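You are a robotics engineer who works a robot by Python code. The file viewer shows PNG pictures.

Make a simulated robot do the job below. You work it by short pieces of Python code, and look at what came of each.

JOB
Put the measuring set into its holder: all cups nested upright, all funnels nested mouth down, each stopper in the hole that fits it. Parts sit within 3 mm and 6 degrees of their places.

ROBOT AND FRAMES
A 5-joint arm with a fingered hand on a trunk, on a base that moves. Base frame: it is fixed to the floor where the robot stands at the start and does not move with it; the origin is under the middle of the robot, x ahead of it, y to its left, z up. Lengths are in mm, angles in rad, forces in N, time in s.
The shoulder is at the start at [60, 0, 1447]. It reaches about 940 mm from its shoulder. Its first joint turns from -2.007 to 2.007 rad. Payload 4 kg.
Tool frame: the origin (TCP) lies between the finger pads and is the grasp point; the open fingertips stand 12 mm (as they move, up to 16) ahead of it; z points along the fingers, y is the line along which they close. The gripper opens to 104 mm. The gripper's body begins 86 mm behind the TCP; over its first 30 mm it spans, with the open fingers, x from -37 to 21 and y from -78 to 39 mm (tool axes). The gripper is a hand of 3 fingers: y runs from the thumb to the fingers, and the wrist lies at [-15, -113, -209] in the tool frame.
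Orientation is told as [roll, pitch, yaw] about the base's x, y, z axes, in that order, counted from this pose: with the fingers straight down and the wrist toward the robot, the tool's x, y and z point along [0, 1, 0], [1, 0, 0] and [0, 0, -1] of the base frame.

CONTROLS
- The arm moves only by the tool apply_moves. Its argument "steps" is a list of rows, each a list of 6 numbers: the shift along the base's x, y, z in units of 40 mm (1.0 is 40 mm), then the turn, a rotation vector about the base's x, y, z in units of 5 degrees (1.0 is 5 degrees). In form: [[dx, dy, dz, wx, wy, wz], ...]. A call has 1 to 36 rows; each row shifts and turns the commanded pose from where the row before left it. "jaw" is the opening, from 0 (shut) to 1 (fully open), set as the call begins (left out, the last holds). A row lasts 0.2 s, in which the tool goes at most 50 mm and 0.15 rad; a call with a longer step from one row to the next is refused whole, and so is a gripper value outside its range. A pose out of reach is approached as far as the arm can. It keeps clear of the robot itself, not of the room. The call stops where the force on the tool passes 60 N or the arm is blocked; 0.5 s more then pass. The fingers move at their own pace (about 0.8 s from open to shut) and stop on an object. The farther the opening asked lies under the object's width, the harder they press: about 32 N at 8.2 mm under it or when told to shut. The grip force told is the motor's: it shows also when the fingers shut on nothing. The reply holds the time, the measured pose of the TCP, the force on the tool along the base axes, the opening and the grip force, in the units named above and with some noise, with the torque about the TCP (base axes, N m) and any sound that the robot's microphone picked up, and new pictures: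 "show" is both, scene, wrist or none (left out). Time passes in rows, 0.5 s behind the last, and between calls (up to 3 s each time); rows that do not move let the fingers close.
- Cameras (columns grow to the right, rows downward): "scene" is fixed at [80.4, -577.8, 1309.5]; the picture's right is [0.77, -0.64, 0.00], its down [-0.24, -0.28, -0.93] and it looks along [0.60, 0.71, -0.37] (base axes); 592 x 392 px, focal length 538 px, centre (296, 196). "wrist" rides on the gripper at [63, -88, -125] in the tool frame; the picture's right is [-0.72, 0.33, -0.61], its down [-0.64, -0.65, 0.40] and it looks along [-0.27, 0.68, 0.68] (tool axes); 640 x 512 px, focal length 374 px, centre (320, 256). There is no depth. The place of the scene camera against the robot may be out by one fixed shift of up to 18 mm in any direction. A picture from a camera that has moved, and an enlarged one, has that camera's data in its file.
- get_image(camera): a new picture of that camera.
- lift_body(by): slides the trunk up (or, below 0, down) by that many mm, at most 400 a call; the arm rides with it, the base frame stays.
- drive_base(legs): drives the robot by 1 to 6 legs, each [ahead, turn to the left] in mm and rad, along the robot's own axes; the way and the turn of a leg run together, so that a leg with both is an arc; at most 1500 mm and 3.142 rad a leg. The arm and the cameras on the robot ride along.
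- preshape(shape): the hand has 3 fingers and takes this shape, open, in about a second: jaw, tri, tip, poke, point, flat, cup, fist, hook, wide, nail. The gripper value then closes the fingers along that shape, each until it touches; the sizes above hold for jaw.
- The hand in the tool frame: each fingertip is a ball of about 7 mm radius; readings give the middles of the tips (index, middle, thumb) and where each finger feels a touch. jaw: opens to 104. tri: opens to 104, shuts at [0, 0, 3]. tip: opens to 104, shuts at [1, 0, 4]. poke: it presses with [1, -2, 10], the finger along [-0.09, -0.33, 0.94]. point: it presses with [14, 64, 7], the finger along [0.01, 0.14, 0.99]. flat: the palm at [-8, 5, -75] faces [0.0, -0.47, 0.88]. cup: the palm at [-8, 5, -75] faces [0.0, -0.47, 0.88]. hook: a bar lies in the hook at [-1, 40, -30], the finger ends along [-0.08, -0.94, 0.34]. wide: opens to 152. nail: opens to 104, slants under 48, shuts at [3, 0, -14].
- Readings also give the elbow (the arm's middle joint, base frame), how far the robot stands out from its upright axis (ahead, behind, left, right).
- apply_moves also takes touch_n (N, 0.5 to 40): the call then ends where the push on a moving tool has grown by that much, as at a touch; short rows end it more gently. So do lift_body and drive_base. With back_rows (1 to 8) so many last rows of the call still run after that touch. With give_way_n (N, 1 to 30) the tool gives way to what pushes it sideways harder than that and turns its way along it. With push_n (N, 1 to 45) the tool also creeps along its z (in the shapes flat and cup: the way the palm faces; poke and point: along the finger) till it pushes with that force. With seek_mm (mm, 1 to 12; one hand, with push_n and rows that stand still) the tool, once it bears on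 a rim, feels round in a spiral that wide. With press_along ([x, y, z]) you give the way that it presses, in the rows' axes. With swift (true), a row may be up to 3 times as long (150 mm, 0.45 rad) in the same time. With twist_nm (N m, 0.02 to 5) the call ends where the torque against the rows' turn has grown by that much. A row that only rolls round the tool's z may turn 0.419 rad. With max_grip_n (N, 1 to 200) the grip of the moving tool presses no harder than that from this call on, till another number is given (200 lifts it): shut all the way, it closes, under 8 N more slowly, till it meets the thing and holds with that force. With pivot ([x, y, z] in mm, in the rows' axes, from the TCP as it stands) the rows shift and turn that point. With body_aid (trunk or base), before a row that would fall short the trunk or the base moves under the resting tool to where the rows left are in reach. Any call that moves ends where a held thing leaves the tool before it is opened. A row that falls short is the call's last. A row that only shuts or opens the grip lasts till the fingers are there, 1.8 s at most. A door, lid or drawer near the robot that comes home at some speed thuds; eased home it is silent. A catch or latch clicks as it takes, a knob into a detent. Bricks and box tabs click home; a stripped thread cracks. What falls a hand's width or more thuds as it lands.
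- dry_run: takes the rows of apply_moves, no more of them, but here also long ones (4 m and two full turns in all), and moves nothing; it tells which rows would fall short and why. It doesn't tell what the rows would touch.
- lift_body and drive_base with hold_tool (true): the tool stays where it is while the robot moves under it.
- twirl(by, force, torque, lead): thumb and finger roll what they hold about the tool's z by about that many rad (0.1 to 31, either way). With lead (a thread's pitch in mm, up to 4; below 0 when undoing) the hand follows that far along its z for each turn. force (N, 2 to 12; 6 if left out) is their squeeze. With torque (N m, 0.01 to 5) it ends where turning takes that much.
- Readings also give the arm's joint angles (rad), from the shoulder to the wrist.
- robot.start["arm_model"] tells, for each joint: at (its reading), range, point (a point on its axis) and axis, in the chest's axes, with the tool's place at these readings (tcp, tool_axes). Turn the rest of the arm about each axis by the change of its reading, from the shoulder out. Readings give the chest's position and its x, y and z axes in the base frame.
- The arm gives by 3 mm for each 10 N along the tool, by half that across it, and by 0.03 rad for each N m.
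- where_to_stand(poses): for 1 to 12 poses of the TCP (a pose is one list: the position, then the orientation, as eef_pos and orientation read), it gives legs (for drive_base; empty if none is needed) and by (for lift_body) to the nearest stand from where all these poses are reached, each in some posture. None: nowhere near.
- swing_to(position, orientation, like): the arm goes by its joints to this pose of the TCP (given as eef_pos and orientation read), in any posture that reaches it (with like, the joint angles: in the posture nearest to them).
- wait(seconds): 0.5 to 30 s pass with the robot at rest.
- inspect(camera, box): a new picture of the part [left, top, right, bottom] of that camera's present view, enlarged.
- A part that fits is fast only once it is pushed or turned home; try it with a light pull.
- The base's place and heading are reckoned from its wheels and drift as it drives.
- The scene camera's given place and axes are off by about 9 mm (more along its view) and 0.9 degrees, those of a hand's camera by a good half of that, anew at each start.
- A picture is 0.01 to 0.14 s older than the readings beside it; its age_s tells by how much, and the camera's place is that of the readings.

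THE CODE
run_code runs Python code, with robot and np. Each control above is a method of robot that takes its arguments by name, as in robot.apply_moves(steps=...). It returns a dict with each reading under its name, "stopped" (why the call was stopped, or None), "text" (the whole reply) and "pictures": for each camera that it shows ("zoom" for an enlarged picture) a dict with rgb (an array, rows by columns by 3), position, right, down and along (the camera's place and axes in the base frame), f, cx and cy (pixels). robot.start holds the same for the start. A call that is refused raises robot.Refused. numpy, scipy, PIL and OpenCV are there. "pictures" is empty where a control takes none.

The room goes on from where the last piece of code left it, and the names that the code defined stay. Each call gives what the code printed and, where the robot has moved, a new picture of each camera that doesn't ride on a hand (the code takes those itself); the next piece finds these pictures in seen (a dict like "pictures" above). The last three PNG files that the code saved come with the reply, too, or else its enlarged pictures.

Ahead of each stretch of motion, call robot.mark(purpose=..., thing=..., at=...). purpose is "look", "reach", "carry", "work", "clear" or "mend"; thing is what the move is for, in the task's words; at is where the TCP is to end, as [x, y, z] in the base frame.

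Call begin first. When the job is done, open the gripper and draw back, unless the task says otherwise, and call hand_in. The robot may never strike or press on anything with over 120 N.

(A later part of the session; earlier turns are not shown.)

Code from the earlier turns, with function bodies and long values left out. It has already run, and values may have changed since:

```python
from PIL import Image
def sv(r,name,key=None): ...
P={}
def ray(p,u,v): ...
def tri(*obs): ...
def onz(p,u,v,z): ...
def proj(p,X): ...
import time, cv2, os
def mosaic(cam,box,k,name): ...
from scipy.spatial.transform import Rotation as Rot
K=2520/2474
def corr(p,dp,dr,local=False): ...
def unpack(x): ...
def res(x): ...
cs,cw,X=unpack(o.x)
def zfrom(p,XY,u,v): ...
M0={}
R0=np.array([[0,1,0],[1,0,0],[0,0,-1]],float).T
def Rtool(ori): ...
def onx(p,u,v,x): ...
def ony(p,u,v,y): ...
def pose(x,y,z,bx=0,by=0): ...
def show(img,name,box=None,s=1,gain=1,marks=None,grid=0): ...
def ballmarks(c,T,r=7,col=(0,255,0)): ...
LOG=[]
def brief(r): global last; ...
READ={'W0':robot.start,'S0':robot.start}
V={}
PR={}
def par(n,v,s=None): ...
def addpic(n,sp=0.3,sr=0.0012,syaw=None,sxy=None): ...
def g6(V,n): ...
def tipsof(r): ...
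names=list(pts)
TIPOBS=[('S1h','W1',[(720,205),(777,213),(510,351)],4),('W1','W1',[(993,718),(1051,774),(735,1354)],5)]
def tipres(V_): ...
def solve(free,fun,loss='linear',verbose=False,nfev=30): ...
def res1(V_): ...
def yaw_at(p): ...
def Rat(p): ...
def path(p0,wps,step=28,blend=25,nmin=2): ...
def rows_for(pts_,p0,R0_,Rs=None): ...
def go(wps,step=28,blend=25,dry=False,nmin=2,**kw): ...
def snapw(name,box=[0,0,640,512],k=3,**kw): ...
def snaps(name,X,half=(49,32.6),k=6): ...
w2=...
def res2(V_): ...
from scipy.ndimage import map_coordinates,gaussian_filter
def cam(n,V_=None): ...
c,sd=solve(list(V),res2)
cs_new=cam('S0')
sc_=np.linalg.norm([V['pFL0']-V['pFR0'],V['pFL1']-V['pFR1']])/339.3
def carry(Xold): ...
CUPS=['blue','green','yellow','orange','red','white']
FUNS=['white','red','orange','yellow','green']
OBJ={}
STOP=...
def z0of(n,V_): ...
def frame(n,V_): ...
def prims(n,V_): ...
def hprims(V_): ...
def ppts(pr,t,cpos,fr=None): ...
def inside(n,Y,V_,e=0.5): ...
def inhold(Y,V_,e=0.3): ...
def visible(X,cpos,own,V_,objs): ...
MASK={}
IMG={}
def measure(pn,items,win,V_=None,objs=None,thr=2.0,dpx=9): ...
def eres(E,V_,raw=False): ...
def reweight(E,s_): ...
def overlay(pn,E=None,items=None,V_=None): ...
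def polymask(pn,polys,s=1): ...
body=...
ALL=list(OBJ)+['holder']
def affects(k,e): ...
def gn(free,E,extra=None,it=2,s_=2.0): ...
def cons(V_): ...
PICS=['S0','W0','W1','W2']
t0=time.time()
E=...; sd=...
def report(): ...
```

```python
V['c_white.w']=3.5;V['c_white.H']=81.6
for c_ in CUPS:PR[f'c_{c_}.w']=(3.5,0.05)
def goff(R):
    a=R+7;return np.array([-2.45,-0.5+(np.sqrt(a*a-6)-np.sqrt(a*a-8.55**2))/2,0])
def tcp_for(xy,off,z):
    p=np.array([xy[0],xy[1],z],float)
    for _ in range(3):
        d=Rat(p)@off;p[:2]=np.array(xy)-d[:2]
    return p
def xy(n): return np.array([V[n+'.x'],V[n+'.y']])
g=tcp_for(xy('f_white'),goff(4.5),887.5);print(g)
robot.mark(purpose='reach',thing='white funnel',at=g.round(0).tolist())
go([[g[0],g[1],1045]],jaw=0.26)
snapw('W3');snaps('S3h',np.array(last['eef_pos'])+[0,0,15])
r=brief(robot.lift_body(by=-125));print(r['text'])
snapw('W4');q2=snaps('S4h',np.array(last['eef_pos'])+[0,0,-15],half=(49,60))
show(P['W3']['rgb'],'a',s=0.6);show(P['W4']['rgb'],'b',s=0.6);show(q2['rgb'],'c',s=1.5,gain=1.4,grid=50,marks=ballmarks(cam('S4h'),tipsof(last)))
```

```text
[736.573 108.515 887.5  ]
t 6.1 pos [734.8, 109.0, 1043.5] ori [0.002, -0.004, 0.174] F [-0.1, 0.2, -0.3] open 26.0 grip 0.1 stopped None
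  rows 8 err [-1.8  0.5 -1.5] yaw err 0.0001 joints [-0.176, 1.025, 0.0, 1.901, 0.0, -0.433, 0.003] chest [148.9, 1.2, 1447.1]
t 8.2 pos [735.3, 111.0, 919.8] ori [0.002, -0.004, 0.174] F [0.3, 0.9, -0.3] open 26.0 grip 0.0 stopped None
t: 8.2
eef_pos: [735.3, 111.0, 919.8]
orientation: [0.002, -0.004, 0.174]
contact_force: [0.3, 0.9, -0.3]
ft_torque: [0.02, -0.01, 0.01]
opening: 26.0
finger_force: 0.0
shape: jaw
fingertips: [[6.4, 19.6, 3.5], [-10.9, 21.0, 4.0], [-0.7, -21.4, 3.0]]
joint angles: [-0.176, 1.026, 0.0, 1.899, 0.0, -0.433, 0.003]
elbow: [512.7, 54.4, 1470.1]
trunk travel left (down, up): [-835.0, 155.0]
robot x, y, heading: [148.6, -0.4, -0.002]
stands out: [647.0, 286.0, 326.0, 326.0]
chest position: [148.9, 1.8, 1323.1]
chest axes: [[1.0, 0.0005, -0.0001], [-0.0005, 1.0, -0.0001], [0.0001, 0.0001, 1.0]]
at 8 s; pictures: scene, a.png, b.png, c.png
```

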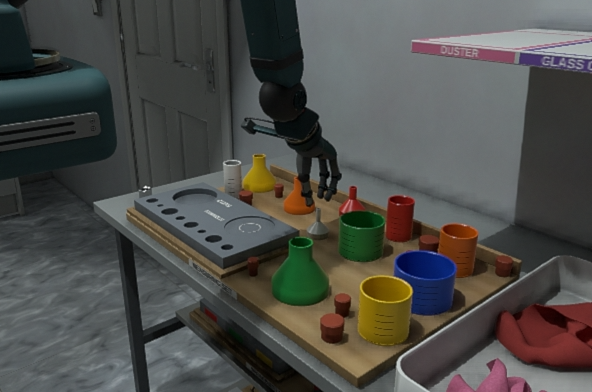

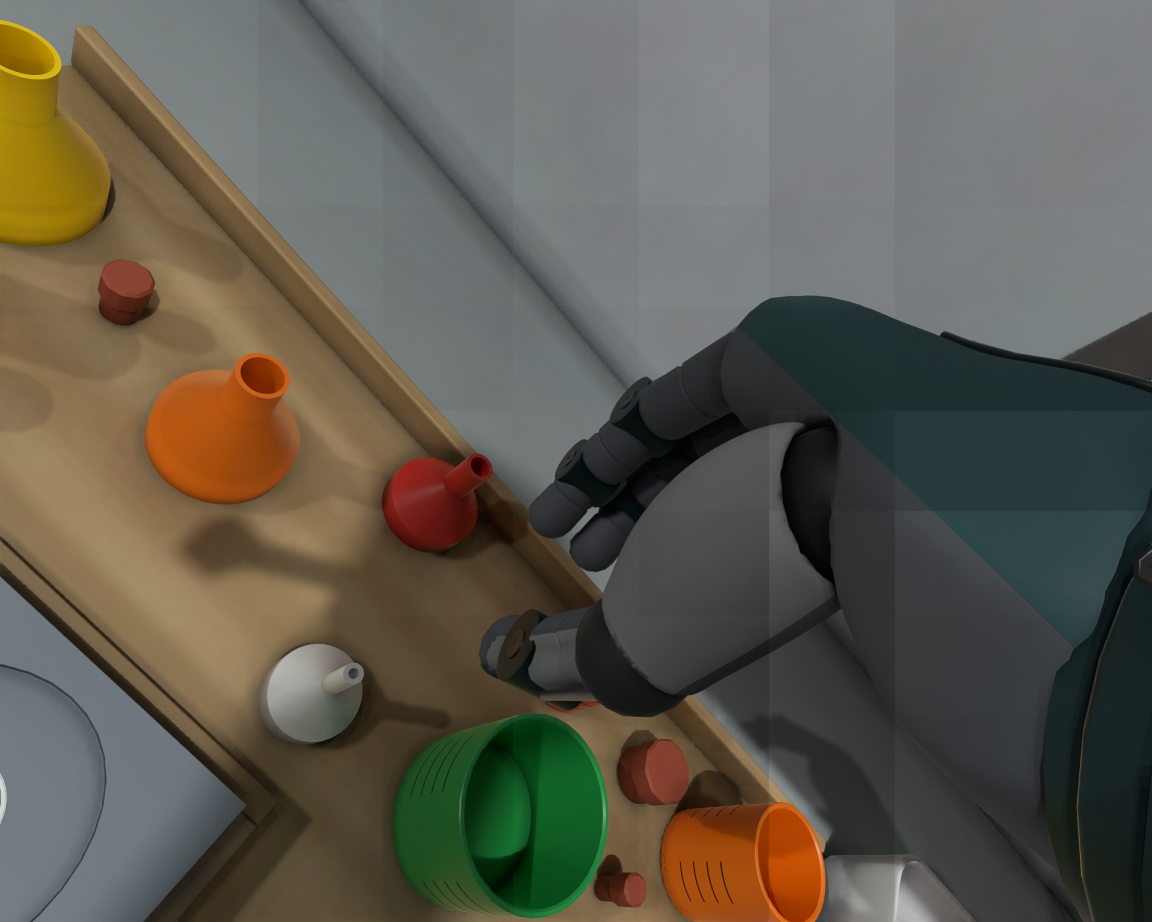

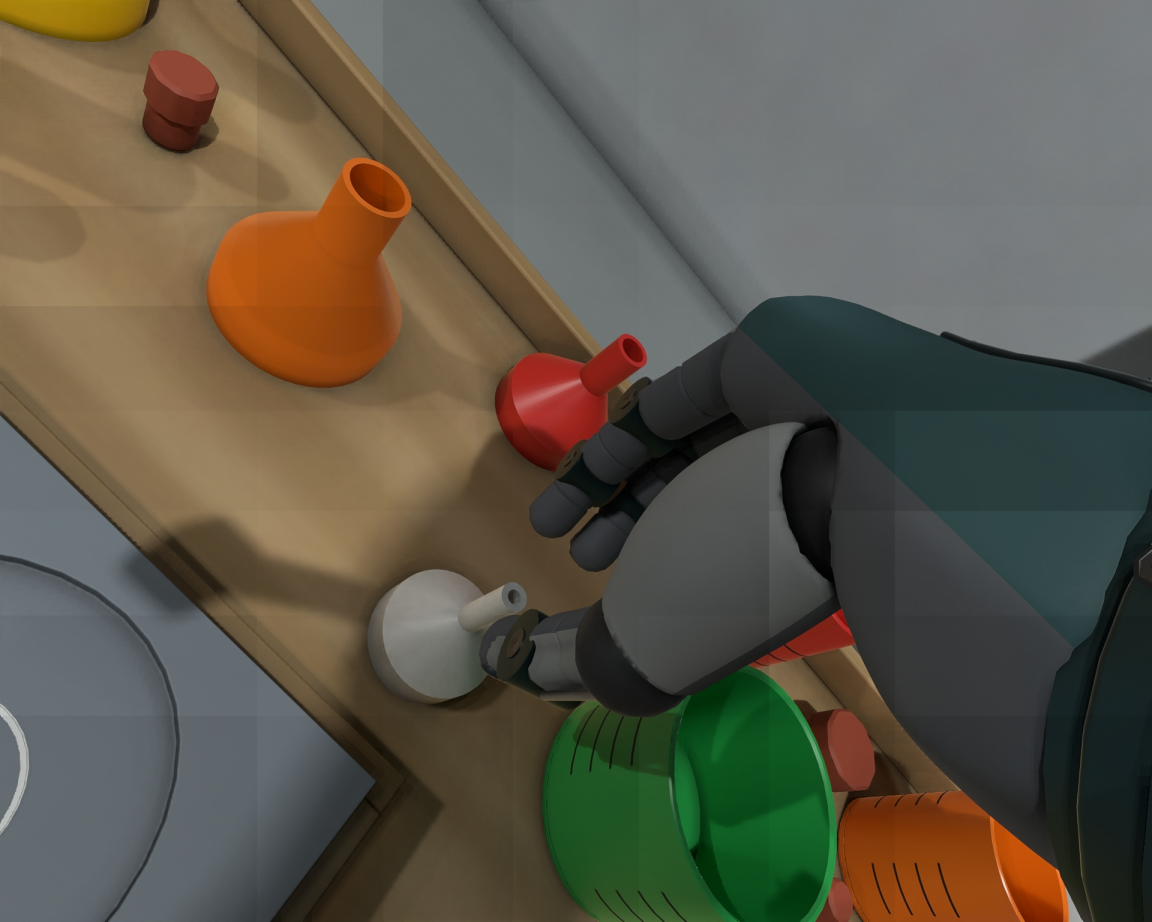

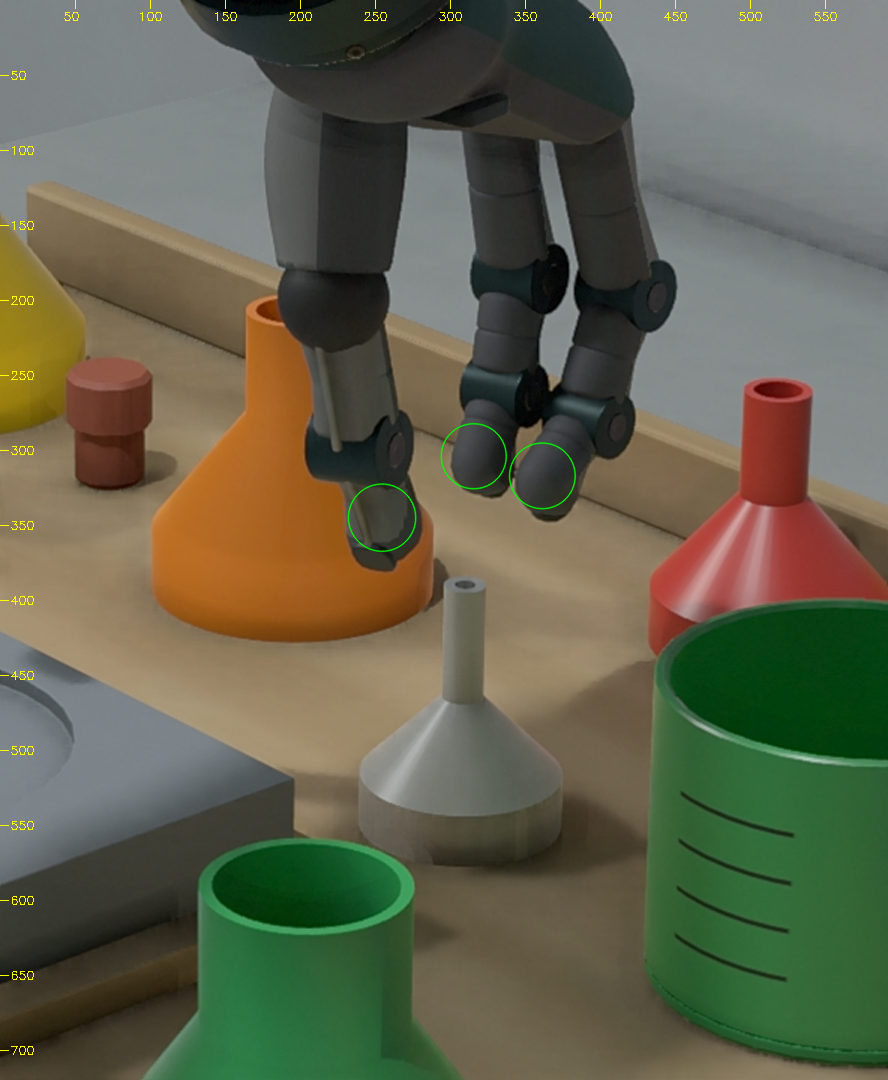

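```python
def handmask(pn):
    p=P[pn];s_=p['f']/(373.7*3);T=lambda a:(np.array(a,float)-[960,768])*s_+[p['cx'],p['cy']]
    m=np.zeros(p['rgb'].shape[:2],np.uint8);cv2.fillPoly(m,[T(body).round().astype(np.int32)],1)
    u=proj(cam(pn),tipsof(READ[pn]));ang=np.linspace(0,6.28,16);ring=np.c_[np.cos(ang),np.sin(ang)]
    f=np.r_[u[0]+ring*48*s_,u[1]+ring*48*s_,T([(1230,535),(1300,720),(1070,605)]),u[0]+np.array([[30,-105]])*s_]
    cv2.fillConvexPoly(m,cv2.convexHull(f.round().astype(np.int32)),1)
    t=np.r_[u[2]+ring*62*s_,T([(1000,1010),(1030,1225)]),u[2]+np.array([[90,110]])*s_]
    cv2.fillConvexPoly(m,cv2.convexHull(t.round().astype(np.int32)),1);MASK[pn]=m>0
def truepose(pn):
    r=READ[pn];a=g6(V,pn+'_');c0=corr(P[pn],g6(V,'wm')[:3],g6(V,'wm')[3:],True)['position'];dR=Rot.from_rotvec(a[3:]).as_matrix()
    return c0+a[:3]+dR@(np.array(r['eef_pos'])-c0),dR@Rtool(r['orientation'])
for pn in('W1','W2','W3','W4'):
    for i in range(3):PR[f'{pn}_{i}']=(0,0.7);PR[f'{pn}_{i+3}']=(0,0.001)
for i in range(3):PR[f'W0_{i}']=(0,2.5 if i<2 else 0.7)
handmask('W3');handmask('W4');PICS+=['W3','W4']
TIPOBS=[t for t in TIPOBS]
def tipres(V_):
    r=[]
    for pn,rn,uv,s_ in TIPOBS:
        e=(proj(cam(pn,V_),tipsof(READ[rn]))-np.array(uv))/(s_*1.3);e[2]*=0.3;r.append(e.ravel())
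    return np.concatenate(r)
for win,s_ in((12,5),(8,3),(5,2),(4,1.5)):
    E=sum([measure(pn,ALL,win if pn in('W3','W4') else min(win,5)) for pn in PICS],[])
    m,sd=gn(list(V),E,cons,it=2,s_=s_);print(win,round(m,2))
report()
for pn in PICS[2:]:
    p_,R_=truepose(pn);print(pn,p_,Rot.from_matrix(R_@R0.T).as_euler('xyz')*1e3,READ[pn]['eef_pos'])
for pn in('W2','W3','W4'):
    r=READ[pn];Rt=Rtool(r['orientation']);print(Rt.T@(P[pn]['position']-np.array(r['eef_pos'])),Rt.T@P[pn]['along'],Rt.T@P[pn]['right'])
im=overlay('W4',E)
show(im,'a',box=[500,700,1500,1400],s=1.2,marks=ballmarks(cam('W4'),tipsof(READ['W4'])))
```

```text
12 0.41
8 0.33
5 0.28
4 0.26
[  7.779  -7.501 -13.718  -0.004  -0.004  -0.008] [  4.437   1.792 -20.858  -0.001  -0.001  -0.003] 2.71437048439725e-05 -0.0006863825519568145 ZH 868.8722877533406 ZT 839.291059452084
W0 [ 0.621 -0.601  1.028 -0.366 -0.228  1.519]
W1 [ 0.195 -0.028 -0.987  0.978 -0.807 -0.051]
W2 [-0.357  0.46  -0.602  0.938 -0.007 -0.182]
W3 [-0.271 -0.01  -0.17  -2.052  0.888 -0.59 ]
W4 [ 0.369 -0.495  0.839  0.803  0.498  0.783]
c_blue x=706.15 y=-165.85 R=46.00 w=3.51 H=61.50
c_green x=750.18 y=4.81 R=40.79 w=3.51 H=65.30
c_yellow x=596.77 y=-182.03 R=35.52 w=3.51 H=69.61
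c_orange x=826.70 y=-143.80 R=30.40 w=3.52 H=73.19
c_red x=852.38 y=0.89 R=25.04 w=3.51 H=77.32
c_white x=726.92 y=380.97 R=20.02 w=3.51 H=81.64
f_white x=738.24 y=107.10 R=21.96 r=4.50 w=2.31 H=55.85 hs=11.86 hc=29.93
f_red x=860.19 y=132.85 R=27.89 r=7.88 w=2.26 H=63.17 hs=13.88 hc=37.58
f_orange x=795.96 y=229.57 R=33.88 r=11.43 w=2.24 H=70.81 hs=16.09 hc=44.48
f_yellow x=812.33 y=394.16 R=39.84 r=14.78 w=2.18 H=78.17 hs=17.99 hc=52.24
f_green x=578.86 y=-24.71 R=45.83 r=18.39 w=2.28 H=85.79 hs=19.89 hc=59.78
sH x=773.61 y=-87.81 R=7.78 r=5.93 H=29.49 hs=15.00
sC x=550.36 y=63.10 R=9.27 r=7.41 H=29.51 hs=15.00
sB x=805.59 y=312.14 R=10.76 r=8.93 H=29.49 hs=15.00
sD x=582.32 y=-115.41 R=12.24 r=10.38 H=29.49 hs=15.00
sG x=874.96 y=-205.54 R=13.77 r=11.97 H=29.48 hs=15.00
sA x=719.78 y=320.61 R=15.21 r=13.39 H=29.49 hs=15.00
sE x=531.14 y=-146.32 R=16.68 r=14.88 H=29.49 hs=15.00
sF x=839.49 y=-78.30 R=18.16 r=16.49 H=29.48 hs=15.00
h1 x=541.72 y=409.65 R=12.54
h2 x=541.79 y=373.84 R=6.49
h3 x=541.83 y=333.57 R=17.06
h4 x=541.90 y=290.28 R=9.56
h5 x=541.86 y=249.98 R=14.13
h6 x=541.92 y=211.22 R=8.10
h7 x=542.00 y=170.93 R=15.59
h8 x=542.05 y=127.66 R=11.11
cuprec x=623.54 y=373.66 R=47.70 d=13.39
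funrec x=623.88 y=173.78 R=47.75 d=3.52
hole d=19.64
ring R=19.69
hold x=598.76 y=268.77 a=84.86 b=169.83 t=0.00
W1 [ 425.309  169.904 1018.315] [  5.347  -0.219 602.949] [425.0, 169.8, 1019.2]
W2 [ 585.239  139.271 1028.272] [ -1.111   4.701 316.822] [585.6, 138.7, 1028.9]
W3 [ 734.378  108.638 1043.324] [  0.132  -2.77  173.416] [734.8, 109.0, 1043.5]
W4 [735.634 110.705 920.548] [  2.877  -3.649 174.779] [735.3, 111.0, 919.8]
[  61.638  -87.247 -124.189] [-0.268  0.685  0.678] [-0.718  0.327 -0.615]
[  62.681  -87.832 -123.327] [-0.267  0.685  0.678] [-0.72   0.326 -0.612]
[  61.537  -88.848 -122.434] [-0.269  0.685  0.677] [-0.719  0.325 -0.614]
at 8 s; pictures: a.png
```

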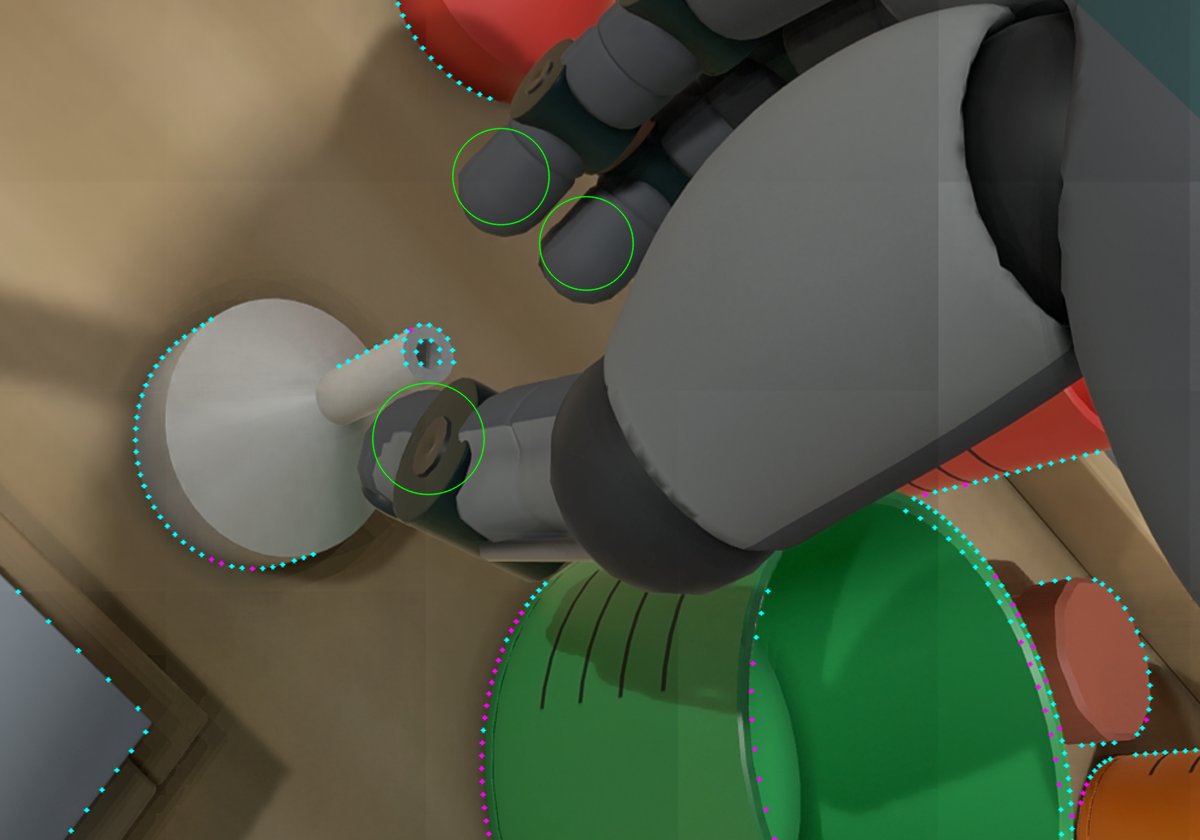

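```python
def Bof(c): return np.array([c['right'],c['down'],c['along']]).T
def setmount(pns):
    global MP,MR
    ps=[];Rs=[]
    for pn in pns:
        r=READ[pn];Rt=Rtool(r['orientation']);c=cam(pn);ps.append(Rt.T@(c['position']-np.array(r['eef_pos'])));Rs.append(Rt.T@Bof(c))
    MP=np.mean(ps,0);MR=Rot.from_matrix(Rs).mean().as_matrix();print('mount',MP,np.std(ps,0))
def truepose(pn):
    c=cam(pn);Rt=Bof(c)@MR.T;return c['position']-Rt@MP,Rt
def eul(R_): return Rot.from_matrix(R_@R0.T).as_euler('xyz')
WP=['W1','W2','W3','W4'];setmount(WP)
for pn in WP:
    p_,R_=truepose(pn);print(pn,p_,eul(R_)*1e3,READ[pn]['eef_pos'],READ[pn]['orientation'])
def go(wps,step=28,blend=25,dry=False,nmin=2,frm=None,tail=0,**kw):
    p0,Rc=(np.array(last['eef_pos']),Rtool(last['orientation'])) if frm is None else frm
    pts_=path(p0,wps,step,blend,nmin);rows=rows_for(pts_,p0,Rc)+[[0]*6]*tail
    if dry: print(robot.dry_run(steps=rows)['text'][:300]);return
    r=brief(robot.apply_moves(steps=rows,**kw));LOG[-1].update(rows=rows,target=np.array(wps[-1]),p0=p0,Rc=Rc)
    print('  rows',len(rows),'err',(np.array(r['eef_pos'])-wps[-1]).round(1),'yaw err',round(r['orientation'][2]-yaw_at(wps[-1]),4),'joints',r['joint angles'],'chest',r['chest position'])
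    return r
def addpic(n,sp=0.7,sr=0.0012):
    for i in range(3):par(f'{n}_{i}',0,sp);par(f'{n}_{i+3}',0,sr)
def locate(pn,items=None,wins=((10,4),(6,2.5),(4,1.5)),objs=None):
    handmask(pn) if pn not in MASK else None
    for win,s_ in wins:
        E_=measure(pn,items or ALL,win,objs=objs);m,sd=gn([f'{pn}_{i}' for i in range(6)],E_,None,2,s_)
    p_,R_=truepose(pn);print(pn,'med',round(m,2),'n',sum(len(e['t']) for e in E_),'pose',p_.round(2),(eul(R_)*1e3).round(1),'sd',np.array([sd[f'{pn}_{i}'] for i in range(3)]).round(2),'vs read',(p_-READ[pn]['eef_pos']).round(1))
    return (p_,R_),E_
PAN=np.array([208.8,1.0])
g=tcp_for(xy('f_white'),goff(4.5),888.0);print(g)
go([g],step=10,frm=truepose('W4'))
snapw('W5',[0,170,427,512]);pose5,E5=locate('W5')
q2=snaps('S5h',np.array(last['eef_pos'])+[0,0,-10])
show(overlay('W5',E5),'a',marks=ballmarks(cam('W5'),tipsof(last)));show(q2['rgb'],'b',s=1.5,gain=1.4)
```

```text
mount [  63.406 -101.998 -139.495] [0.697 0.411 0.163]
W1 [ 424.941  170.302 1019.411] [  4.147   0.047 602.827] [425.0, 169.8, 1019.2] [0.005, 0.001, 0.603]
W2 [ 586.134  138.984 1029.123] [ -2.115   5.161 317.8  ] [585.6, 138.7, 1028.9] [-0.002, 0.005, 0.317]
W3 [ 734.435  109.459 1043.178] [  2.293  -2.978 173.47 ] [734.8, 109.0, 1043.5] [0.002, -0.004, 0.174]
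W4 [734.943 109.856 919.683] [  2.681  -4.226 173.9  ] [735.3, 111.0, 919.8] [0.002, -0.004, 0.174]
[736.566 109.296 888.   ]
t 9.7 pos [736.8, 109.6, 887.6] ori [0.002, -0.004, 0.174] F [-0.4, 0.0, -0.8] open 26.0 grip 0.1 stopped None
  rows 6 err [ 0.2  0.3 -0.4] yaw err 0.0 joints [-0.176, 1.119, 0.0, 1.836, 0.0, -0.463, 0.003] chest [148.9, 1.9, 1323.1]
W5 med 0.3 n 291 pose [736.76 110.14 887.43] [  2.5  -3.4 173.9] sd [0.09 0.14 0.12] vs read [-0.   0.5 -0.2]
at 10 s; pictures: scene, a.png, b.png
```

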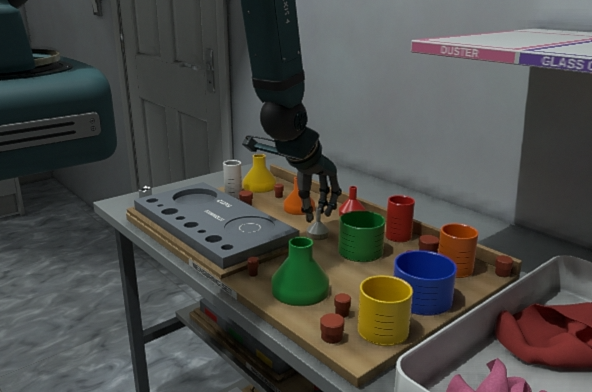

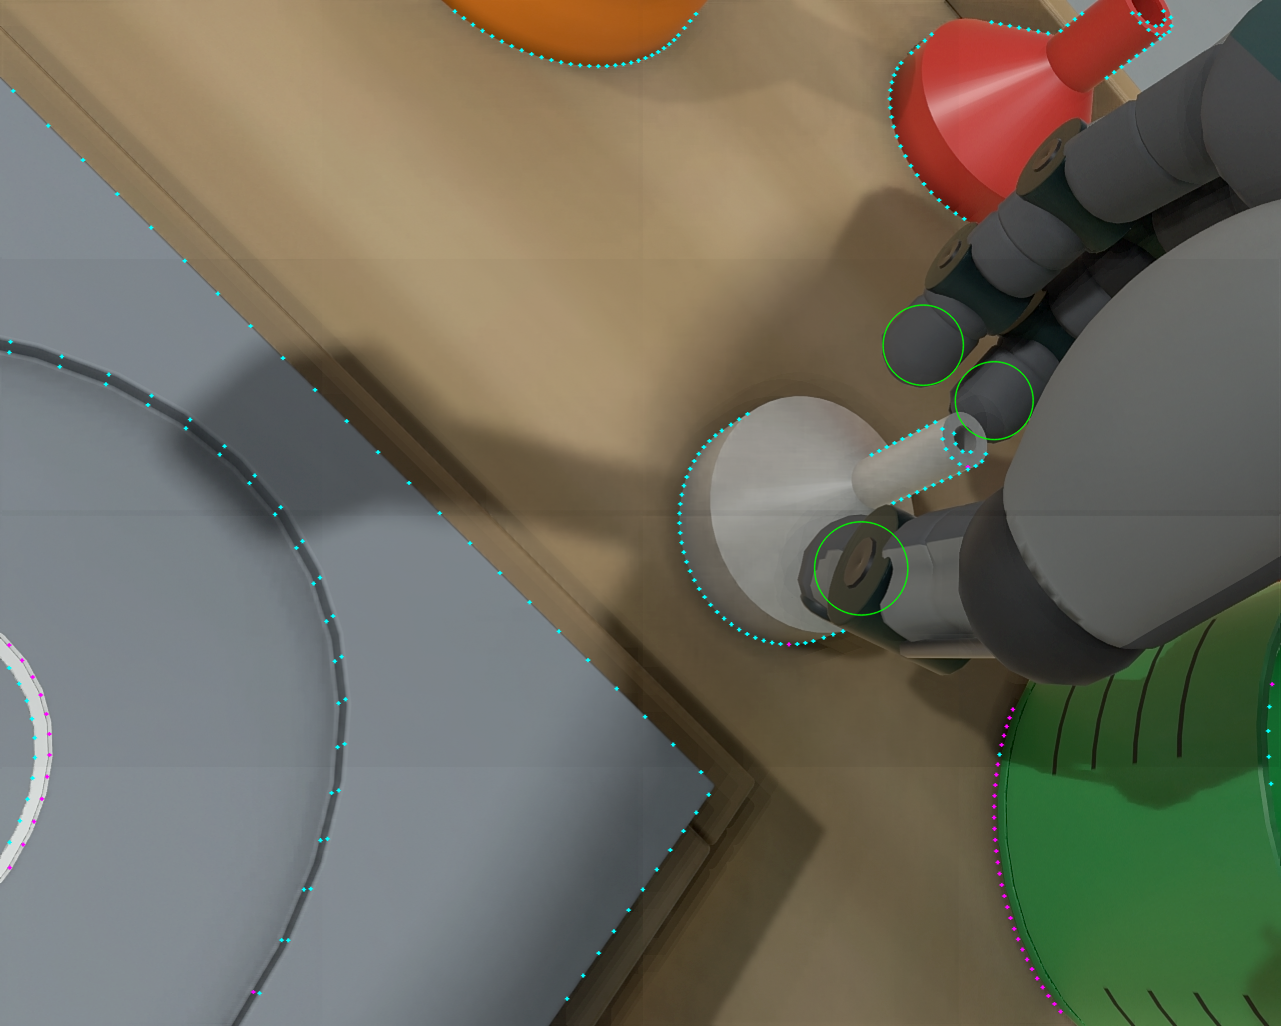

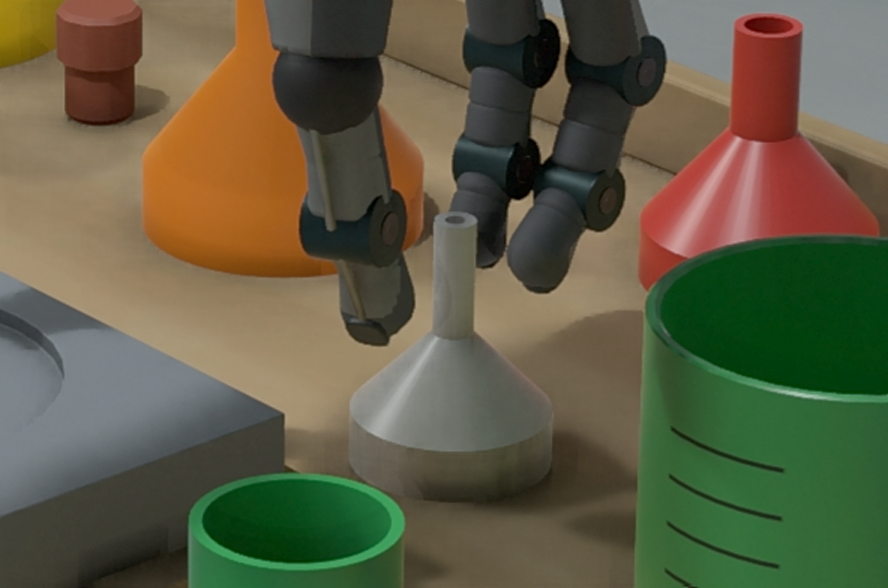

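```python
r=brief(robot.apply_moves(steps=[[0]*6],jaw=0,max_grip_n=6));print(r['text'])
snapw('W6',[0,170,427,512]);pose6,E6=locate('W6',[n for n in ALL if n!='f_white'])
q2=snaps('S6h',np.array(last['eef_pos'])+[0,0,-10])
E6+=measure('W6',['f_white'],12)
show(overlay('W6',E6),'a',box=[500,200,1281,800],s=1.3,marks=ballmarks(cam('W6'),tipsof(last)));show(q2['rgb'],'b',s=1.5,gain=1.4)
```

```text
t 11.4 pos [736.6, 109.6, 887.7] ori [0.002, -0.006, 0.174] F [0.0, -0.2, 0.8] open 1.2 grip 4.1 stopped None
t: 11.4
eef_pos: [736.6, 109.6, 887.7]
orientation: [0.002, -0.006, 0.174]
contact_force: [0.0, -0.2, 0.8]
mean force: [0.32, 0.03, 0.17]
ft_torque: [0.0, -0.02, 0.02]
opening: 1.2
finger_force: 4.1
shape: jaw
fingertips: [[6.6, 6.1, 3.7], [-11.2, 7.5, 3.5], [1.0, -7.1, 2.1]]
touch: [[1.4, 4.0, 3.8], [-7.3, 5.2, 3.9], [-1.9, -1.2, 3.5]]
joint angles: [-0.176, 1.119, 0.0, 1.836, 0.0, -0.464, 0.003]
elbow: [524.8, 57.4, 1438.7]
joints allow a turn about the tool's z of: [0.0, 0.0]
trunk travel left (down, up): [-835.0, 155.0]
robot x, y, heading: [148.6, -0.4, -0.002]
stands out: [639.0, 286.0, 326.0, 326.0]
chest position: [148.8, 1.9, 1323.1]
chest axes: [[1.0, 0.0005, 0.0], [-0.0005, 1.0, -0.0001], [0.0, 0.0001, 1.0]]
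W6 med 0.39 n 218 pose [736.64 110.16 887.58] [  2.8  -4.  173.9] sd [0.1  0.16 0.13] vs read [ 0.   0.6 -0.1]
at 11 s; pictures: scene, a.png, b.png
```

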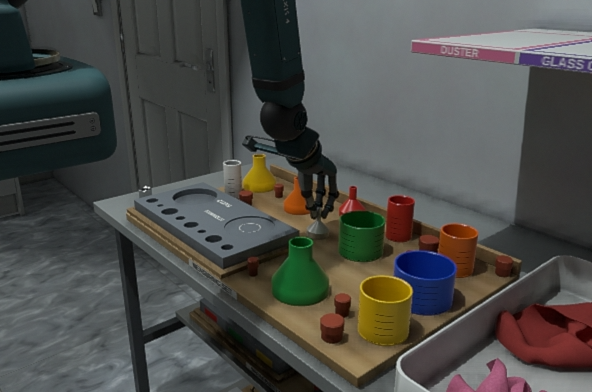

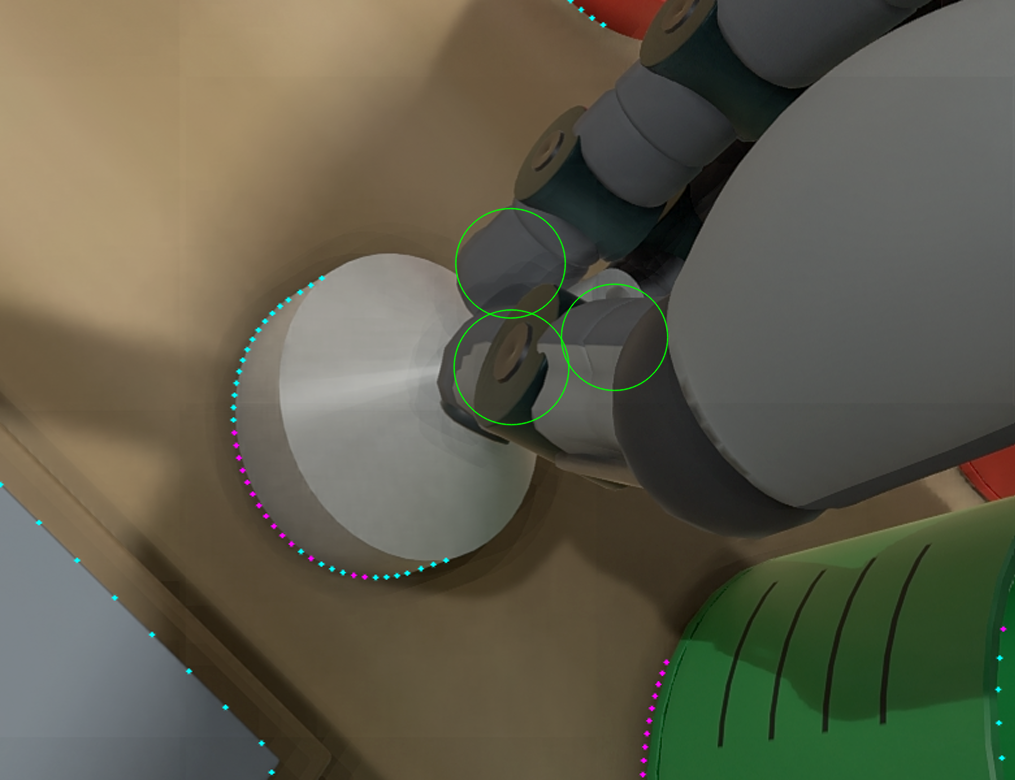

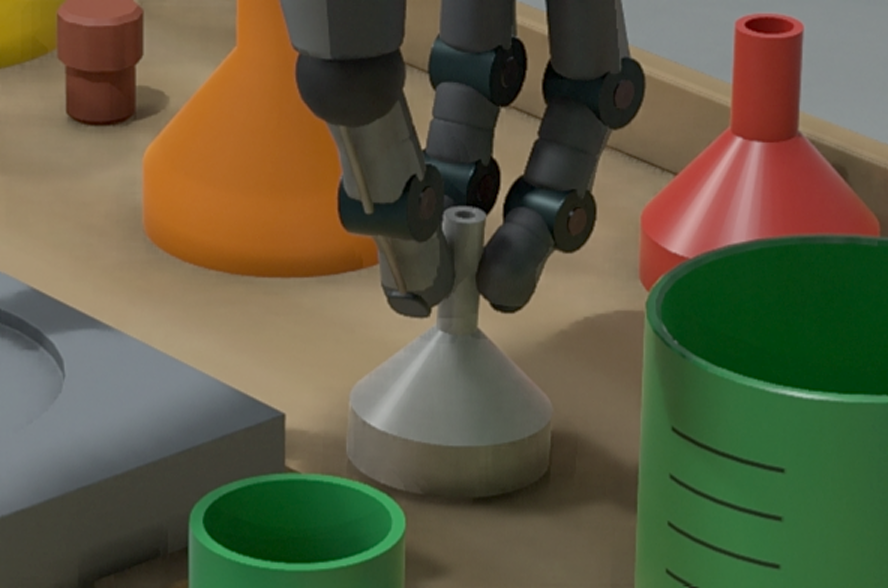

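```python
def scenemask(pn,pose=None):
    c=cam(pn);r=READ[pn];p_,Rt=pose or (np.array(r['eef_pos']),Rtool(r['orientation']));m=np.zeros(P[pn]['rgb'].shape[:2],np.uint8)
    for i,t in enumerate(r['fingertips']):
        t=np.array(t);sg=-1 if i==2 else 1
        for d,rad in(((0,0,1),9.5),((0,sg*3,-7),10),((0,sg*6,-15),11),((0,sg*9,-25),12),((0,sg*11,-38),13),((0,sg*11,-50),16),((0,sg*8,-65),20),((0,0,-85),35)):
            X=p_+Rt@(t+d);u=proj(c,X);cv2.circle(m,(int(u[0]),int(u[1])),int(rad*c['f']/((X-c['position'])@c['along'])),1,-1)
    MASK[pn]=m>0
def setobj(n,c,Rm=None):
    par(n+'.x',c[0],5);par(n+'.y',c[1],5);par(n+'.z',c[2],3)
    ax=np.array([0,0,1.]) if Rm is None else (Rm[:,2] if np.ndim(Rm)==2 else Rm)
    par(n+'.a',-ax[1],0.08);par(n+'.b',ax[0],0.08)
def fitobj(n,pns,wins=((14,6),(9,3),(5,2),(4,1.5)),keys='xyzab'):
    for win,s_ in wins:
        E_=sum([measure(pn,[n],win) for pn in pns],[]);m,sd=gn([f'{n}.{k}' for k in keys],E_,None,2,s_)
    c,Rm=frame(n,V);print(n,'base',c.round(2),'tilt deg xy',np.degrees(Rm[:2,2]).round(2),'med',round(m,2),'n',[sum(len(e['t']) for e in E_ if e['pn']==pn) for pn in pns],'sd',np.array([sd[f'{n}.{k}'] for k in keys]).round(2))
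    return E_
def inhand(n,pose):
    c,Rm=frame(n,V);return pose[1].T@(c-pose[0]),pose[1].T@Rm[:,2]
def follow(n,ih,pose): setobj(n,pose[0]+pose[1]@ih[0],pose[1]@ih[1])
def readpose(): return np.array(last['eef_pos']),Rtool(last['orientation'])
scenemask('S6h',pose6);setobj('f_white',[*xy('f_white'),V['ZT']+0.5])
E_=fitobj('f_white',['W6','S6h']);IH=inhand('f_white',pose6);print(IH)
FZ=V['ZH']-V['funrec.d'];FC=xy('funrec')
t=tcp_for(FC,IH[0],FZ+IH[0][2]+7);print(t)
robot.mark(purpose='carry',thing='white funnel',at=(t-[0,0,6]).round(0).tolist())
p=pose6[0]
go([[p[0],p[1],p[2]+52],[t[0],t[1],p[2]+52],t],step=20,blend=[18,18],frm=pose6)
NS=[6]
def look(n=None,ih=None,wbox=[0,170,427,512],half=(49,32.6),dz=-20,view=True,fit=True):
    NS[0]+=1;w,s_=f'W{NS[0]}',f'S{NS[0]}h'
    snapw(w,wbox);snaps(s_,np.array(last['eef_pos'])+[0,0,dz],half)
    if ih is not None: follow(n,ih,readpose())
    pose,E_=locate(w,[k for k in ALL if k!=n or ih is None]);scenemask(s_,pose)
    if n and fit:
        if ih is not None: follow(n,ih,pose)
        E_=[e for e in E_ if e['n']!=n]+fitobj(n,[w,s_]);print('in hand',*[a.round(3) for a in inhand(n,pose)])
    if view:
        a=overlay(w,E_);a=show(a,None,s=0.62);b=overlay(s_,E_);b=show(b,None,s=a.shape[0]/b.shape[0]);hh=min(a.shape[0],b.shape[0])
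        Image.fromarray(np.hstack([a[:hh],b[:hh]])).save('a.png')
    return pose
pose=look('f_white',IH);print('target',FC,FZ)
```

```text
f_white base [737.66 107.44 840.34] tilt deg xy [ 1.82 -1.05] med 0.21 n [41, 32] sd [0.2  0.15 0.21 0.02 0.02]
(array([-2.995,  0.348, 47.231]), array([-0.021,  0.032, -0.999]))
[622.475 176.451 919.584]
t 14.3 pos [623.4, 175.3, 919.8] ori [0.0, 0.003, 0.367] F [-0.2, -0.7, 0.6] open 0.6 grip 5.4 stopped None
  rows 12 err [ 0.9 -1.2  0.2] yaw err -0.0001 joints [-0.365, 0.969, 0.0, 2.18, 0.0, -0.649, 0.0] chest [148.8, 1.9, 1323.1]
W7 med 0.28 n 443 pose [622.73 175.13 920.08] [ -0.2   2.7 365.3] sd [0.11 0.14 0.1 ] vs read [-0.7 -0.2  0.3]
f_white base [622.94 172.83 872.41] tilt deg xy [ 3.75 -1.25] med 0.19 n [41, 33] sd [0.2  0.14 0.19 0.02 0.02]
in hand [-2.219 -0.503 47.663] [-0.044  0.051 -0.998]
target [623.875 173.78 ] 865.3535726861506
at 14 s; pictures: scene, a.png
```

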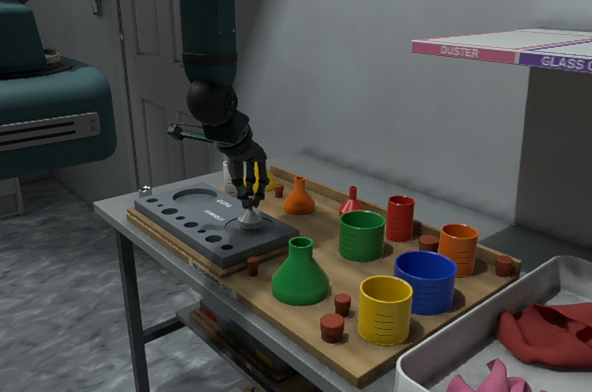

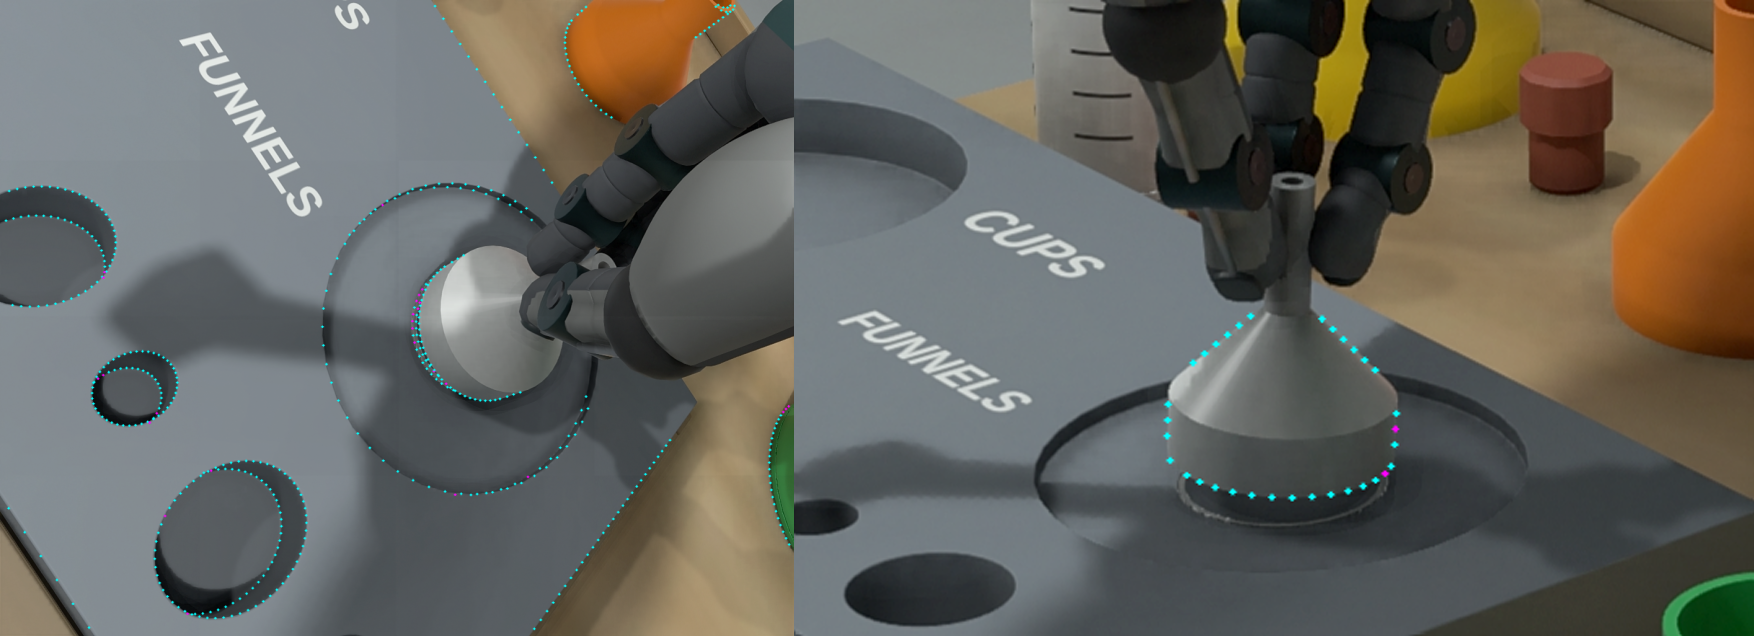

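```python
IH=inhand('f_white',pose);c,Rm=frame('f_white',V)
t=pose[0]+np.r_[FC-c[:2],FZ+1.3-c[2]]
go([t],step=3,frm=pose,touch_n=2.5)
pose=look('f_white',IH);print('target',FC,FZ)
```

```text
t 15.4 pos [623.0, 175.3, 914.8] ori [0.0, 0.002, 0.367] F [0.0, -0.2, 0.1] open 1.2 grip 6.0 stopped None
  rows 3 err [-0.7 -0.8  0.5] yaw err 0.0016 joints [-0.365, 0.988, 0.0, 2.166, 0.0, -0.656, 0.0] chest [148.8, 1.9, 1323.1]
W8 med 0.27 n 393 pose [623.6  175.49 914.42] [ -0.1   2.5 365.1] sd [0.11 0.14 0.1 ] vs read [ 0.6  0.2 -0.4]
f_white base [623.69 173.84 867.16] tilt deg xy [ 3.33 -2.08] med 0.23 n [41, 33] sd [0.21 0.14 0.2  0.02 0.02]
in hand [-1.567 -0.391 47.261] [-0.055  0.039 -0.998]
target [623.875 173.78 ] 865.3535726861506
at 15 s; pictures: scene, a.png
```

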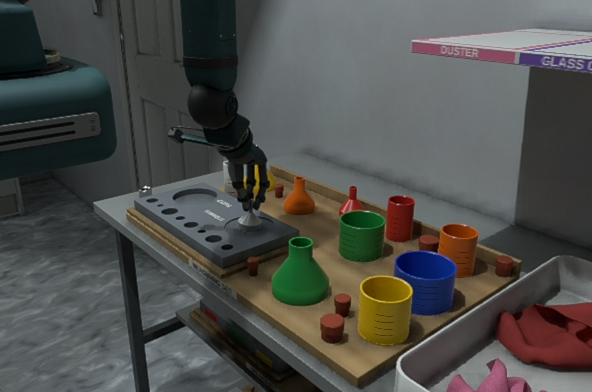

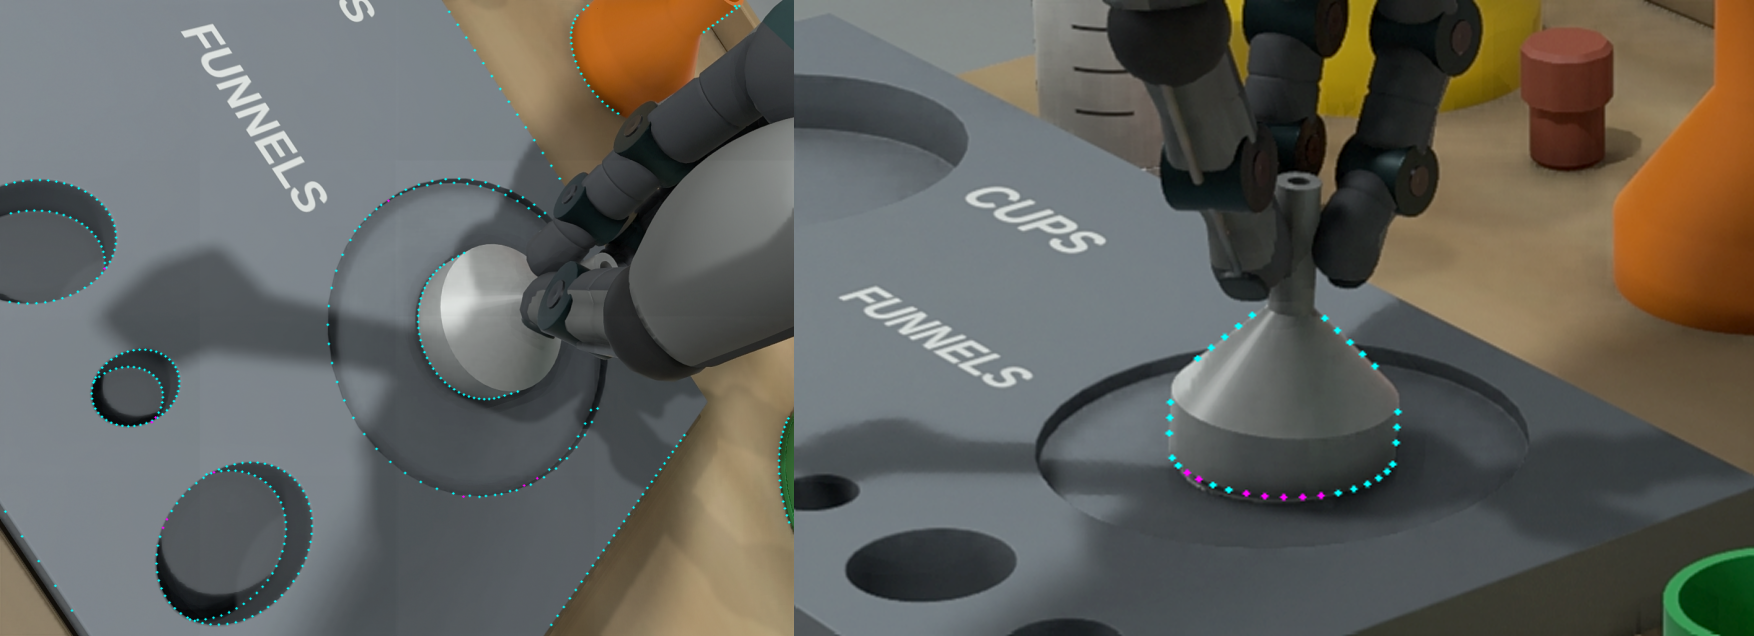

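```python
def release(pose,jaw,up,thing,step=14):
    t=pose[0]+[0,0,up];robot.mark(purpose='clear',thing=thing,at=t.round(0).tolist())
    pts_=path(pose[0],[t],step);rows=[[0]*6]+[[*map(float,d/40),0,0,0] for d in np.diff(np.vstack([pose[0],pts_]),axis=0)]
    return brief(robot.apply_moves(steps=rows,jaw=jaw))
def rest(n,z):
    V[n+'.z']=z;V[n+'.a']=V[n+'.b']=0;return frame(n,V)
release(pose,0.31,28,'white funnel');rest('f_white',FZ)
pose=look('f_white',dz=-45);print('target',FC,FZ)
```

```text
t 17.4 pos [623.7, 174.5, 941.9] ori [-0.001, 0.001, 0.366] F [0.2, -0.4, -0.7] open 33.4 grip 0.1 stopped None
W9 med 0.27 n 535 pose [623.15 175.66 941.09] [  0.1   1.3 365.5] sd [0.1  0.14 0.1 ] vs read [-0.5  1.2 -0.8]
f_white base [623.63 173.86 865.23] tilt deg xy [0.13 0.  ] med 0.27 n [71, 57] sd [0.14 0.1  0.13 0.   0.  ]
in hand [-1.868 -0.095 75.855] [-0.001  0.001 -1.   ]
target [623.875 173.78 ] 865.3535726861506
at 17 s; pictures: scene, a.png
```

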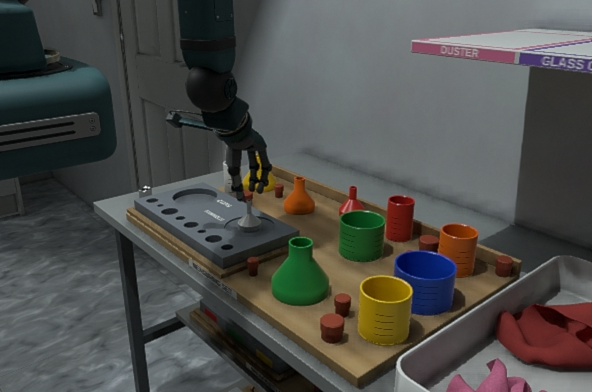

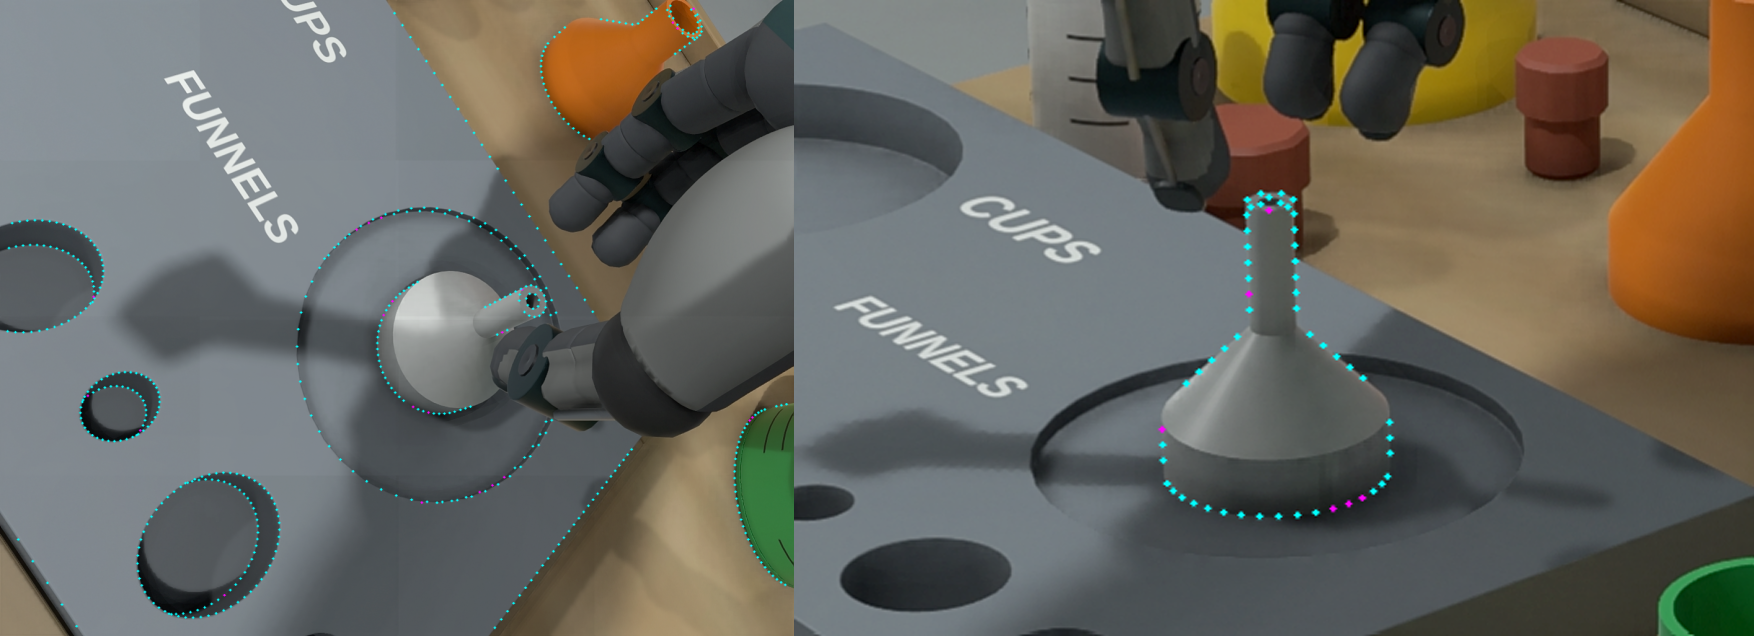

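```python
rest('f_white',FZ)
def goff(R):
    a=R+7;return np.array([-3.6,0.0+(np.sqrt(a*a-6)-np.sqrt(a*a-8.55**2))/2,0])
def top(n): return z0of(n,V)+V[n+'.H']
g=tcp_for(xy('f_red'),goff(7.9),top('f_red')-6);print(g)
robot.mark(purpose='reach',thing='red funnel',at=g.round(0).tolist())
go([[g[0],g[1],pose[0][2]],g],frm=pose,blend=22)
pose=look();print('off',inhand('f_red',pose)[0],goff(7.9))
```

```text
[858.31  136.169 896.46 ]
t 20.5 pos [857.2, 135.5, 897.6] ori [-0.004, 0.0, 0.188] F [-0.3, 0.2, -0.2] open 33.4 grip 0.1 stopped None
  rows 13 err [-1.1 -0.7  1.1] yaw err 0.0059 joints [-0.183, 1.26, 0.0, 1.339, 0.0, -0.103, -0.005] chest [148.8, 1.9, 1323.1]
W10 med 0.41 n 262 pose [858.06 135.85 897.15] [ -3.8   0.5 186.6] sd [0.12 0.13 0.12] vs read [ 0.9  0.4 -0.4]
off [-3.122  1.565 57.875] [-3.6    1.247  0.   ]
at 20 s; pictures: scene, a.png
```

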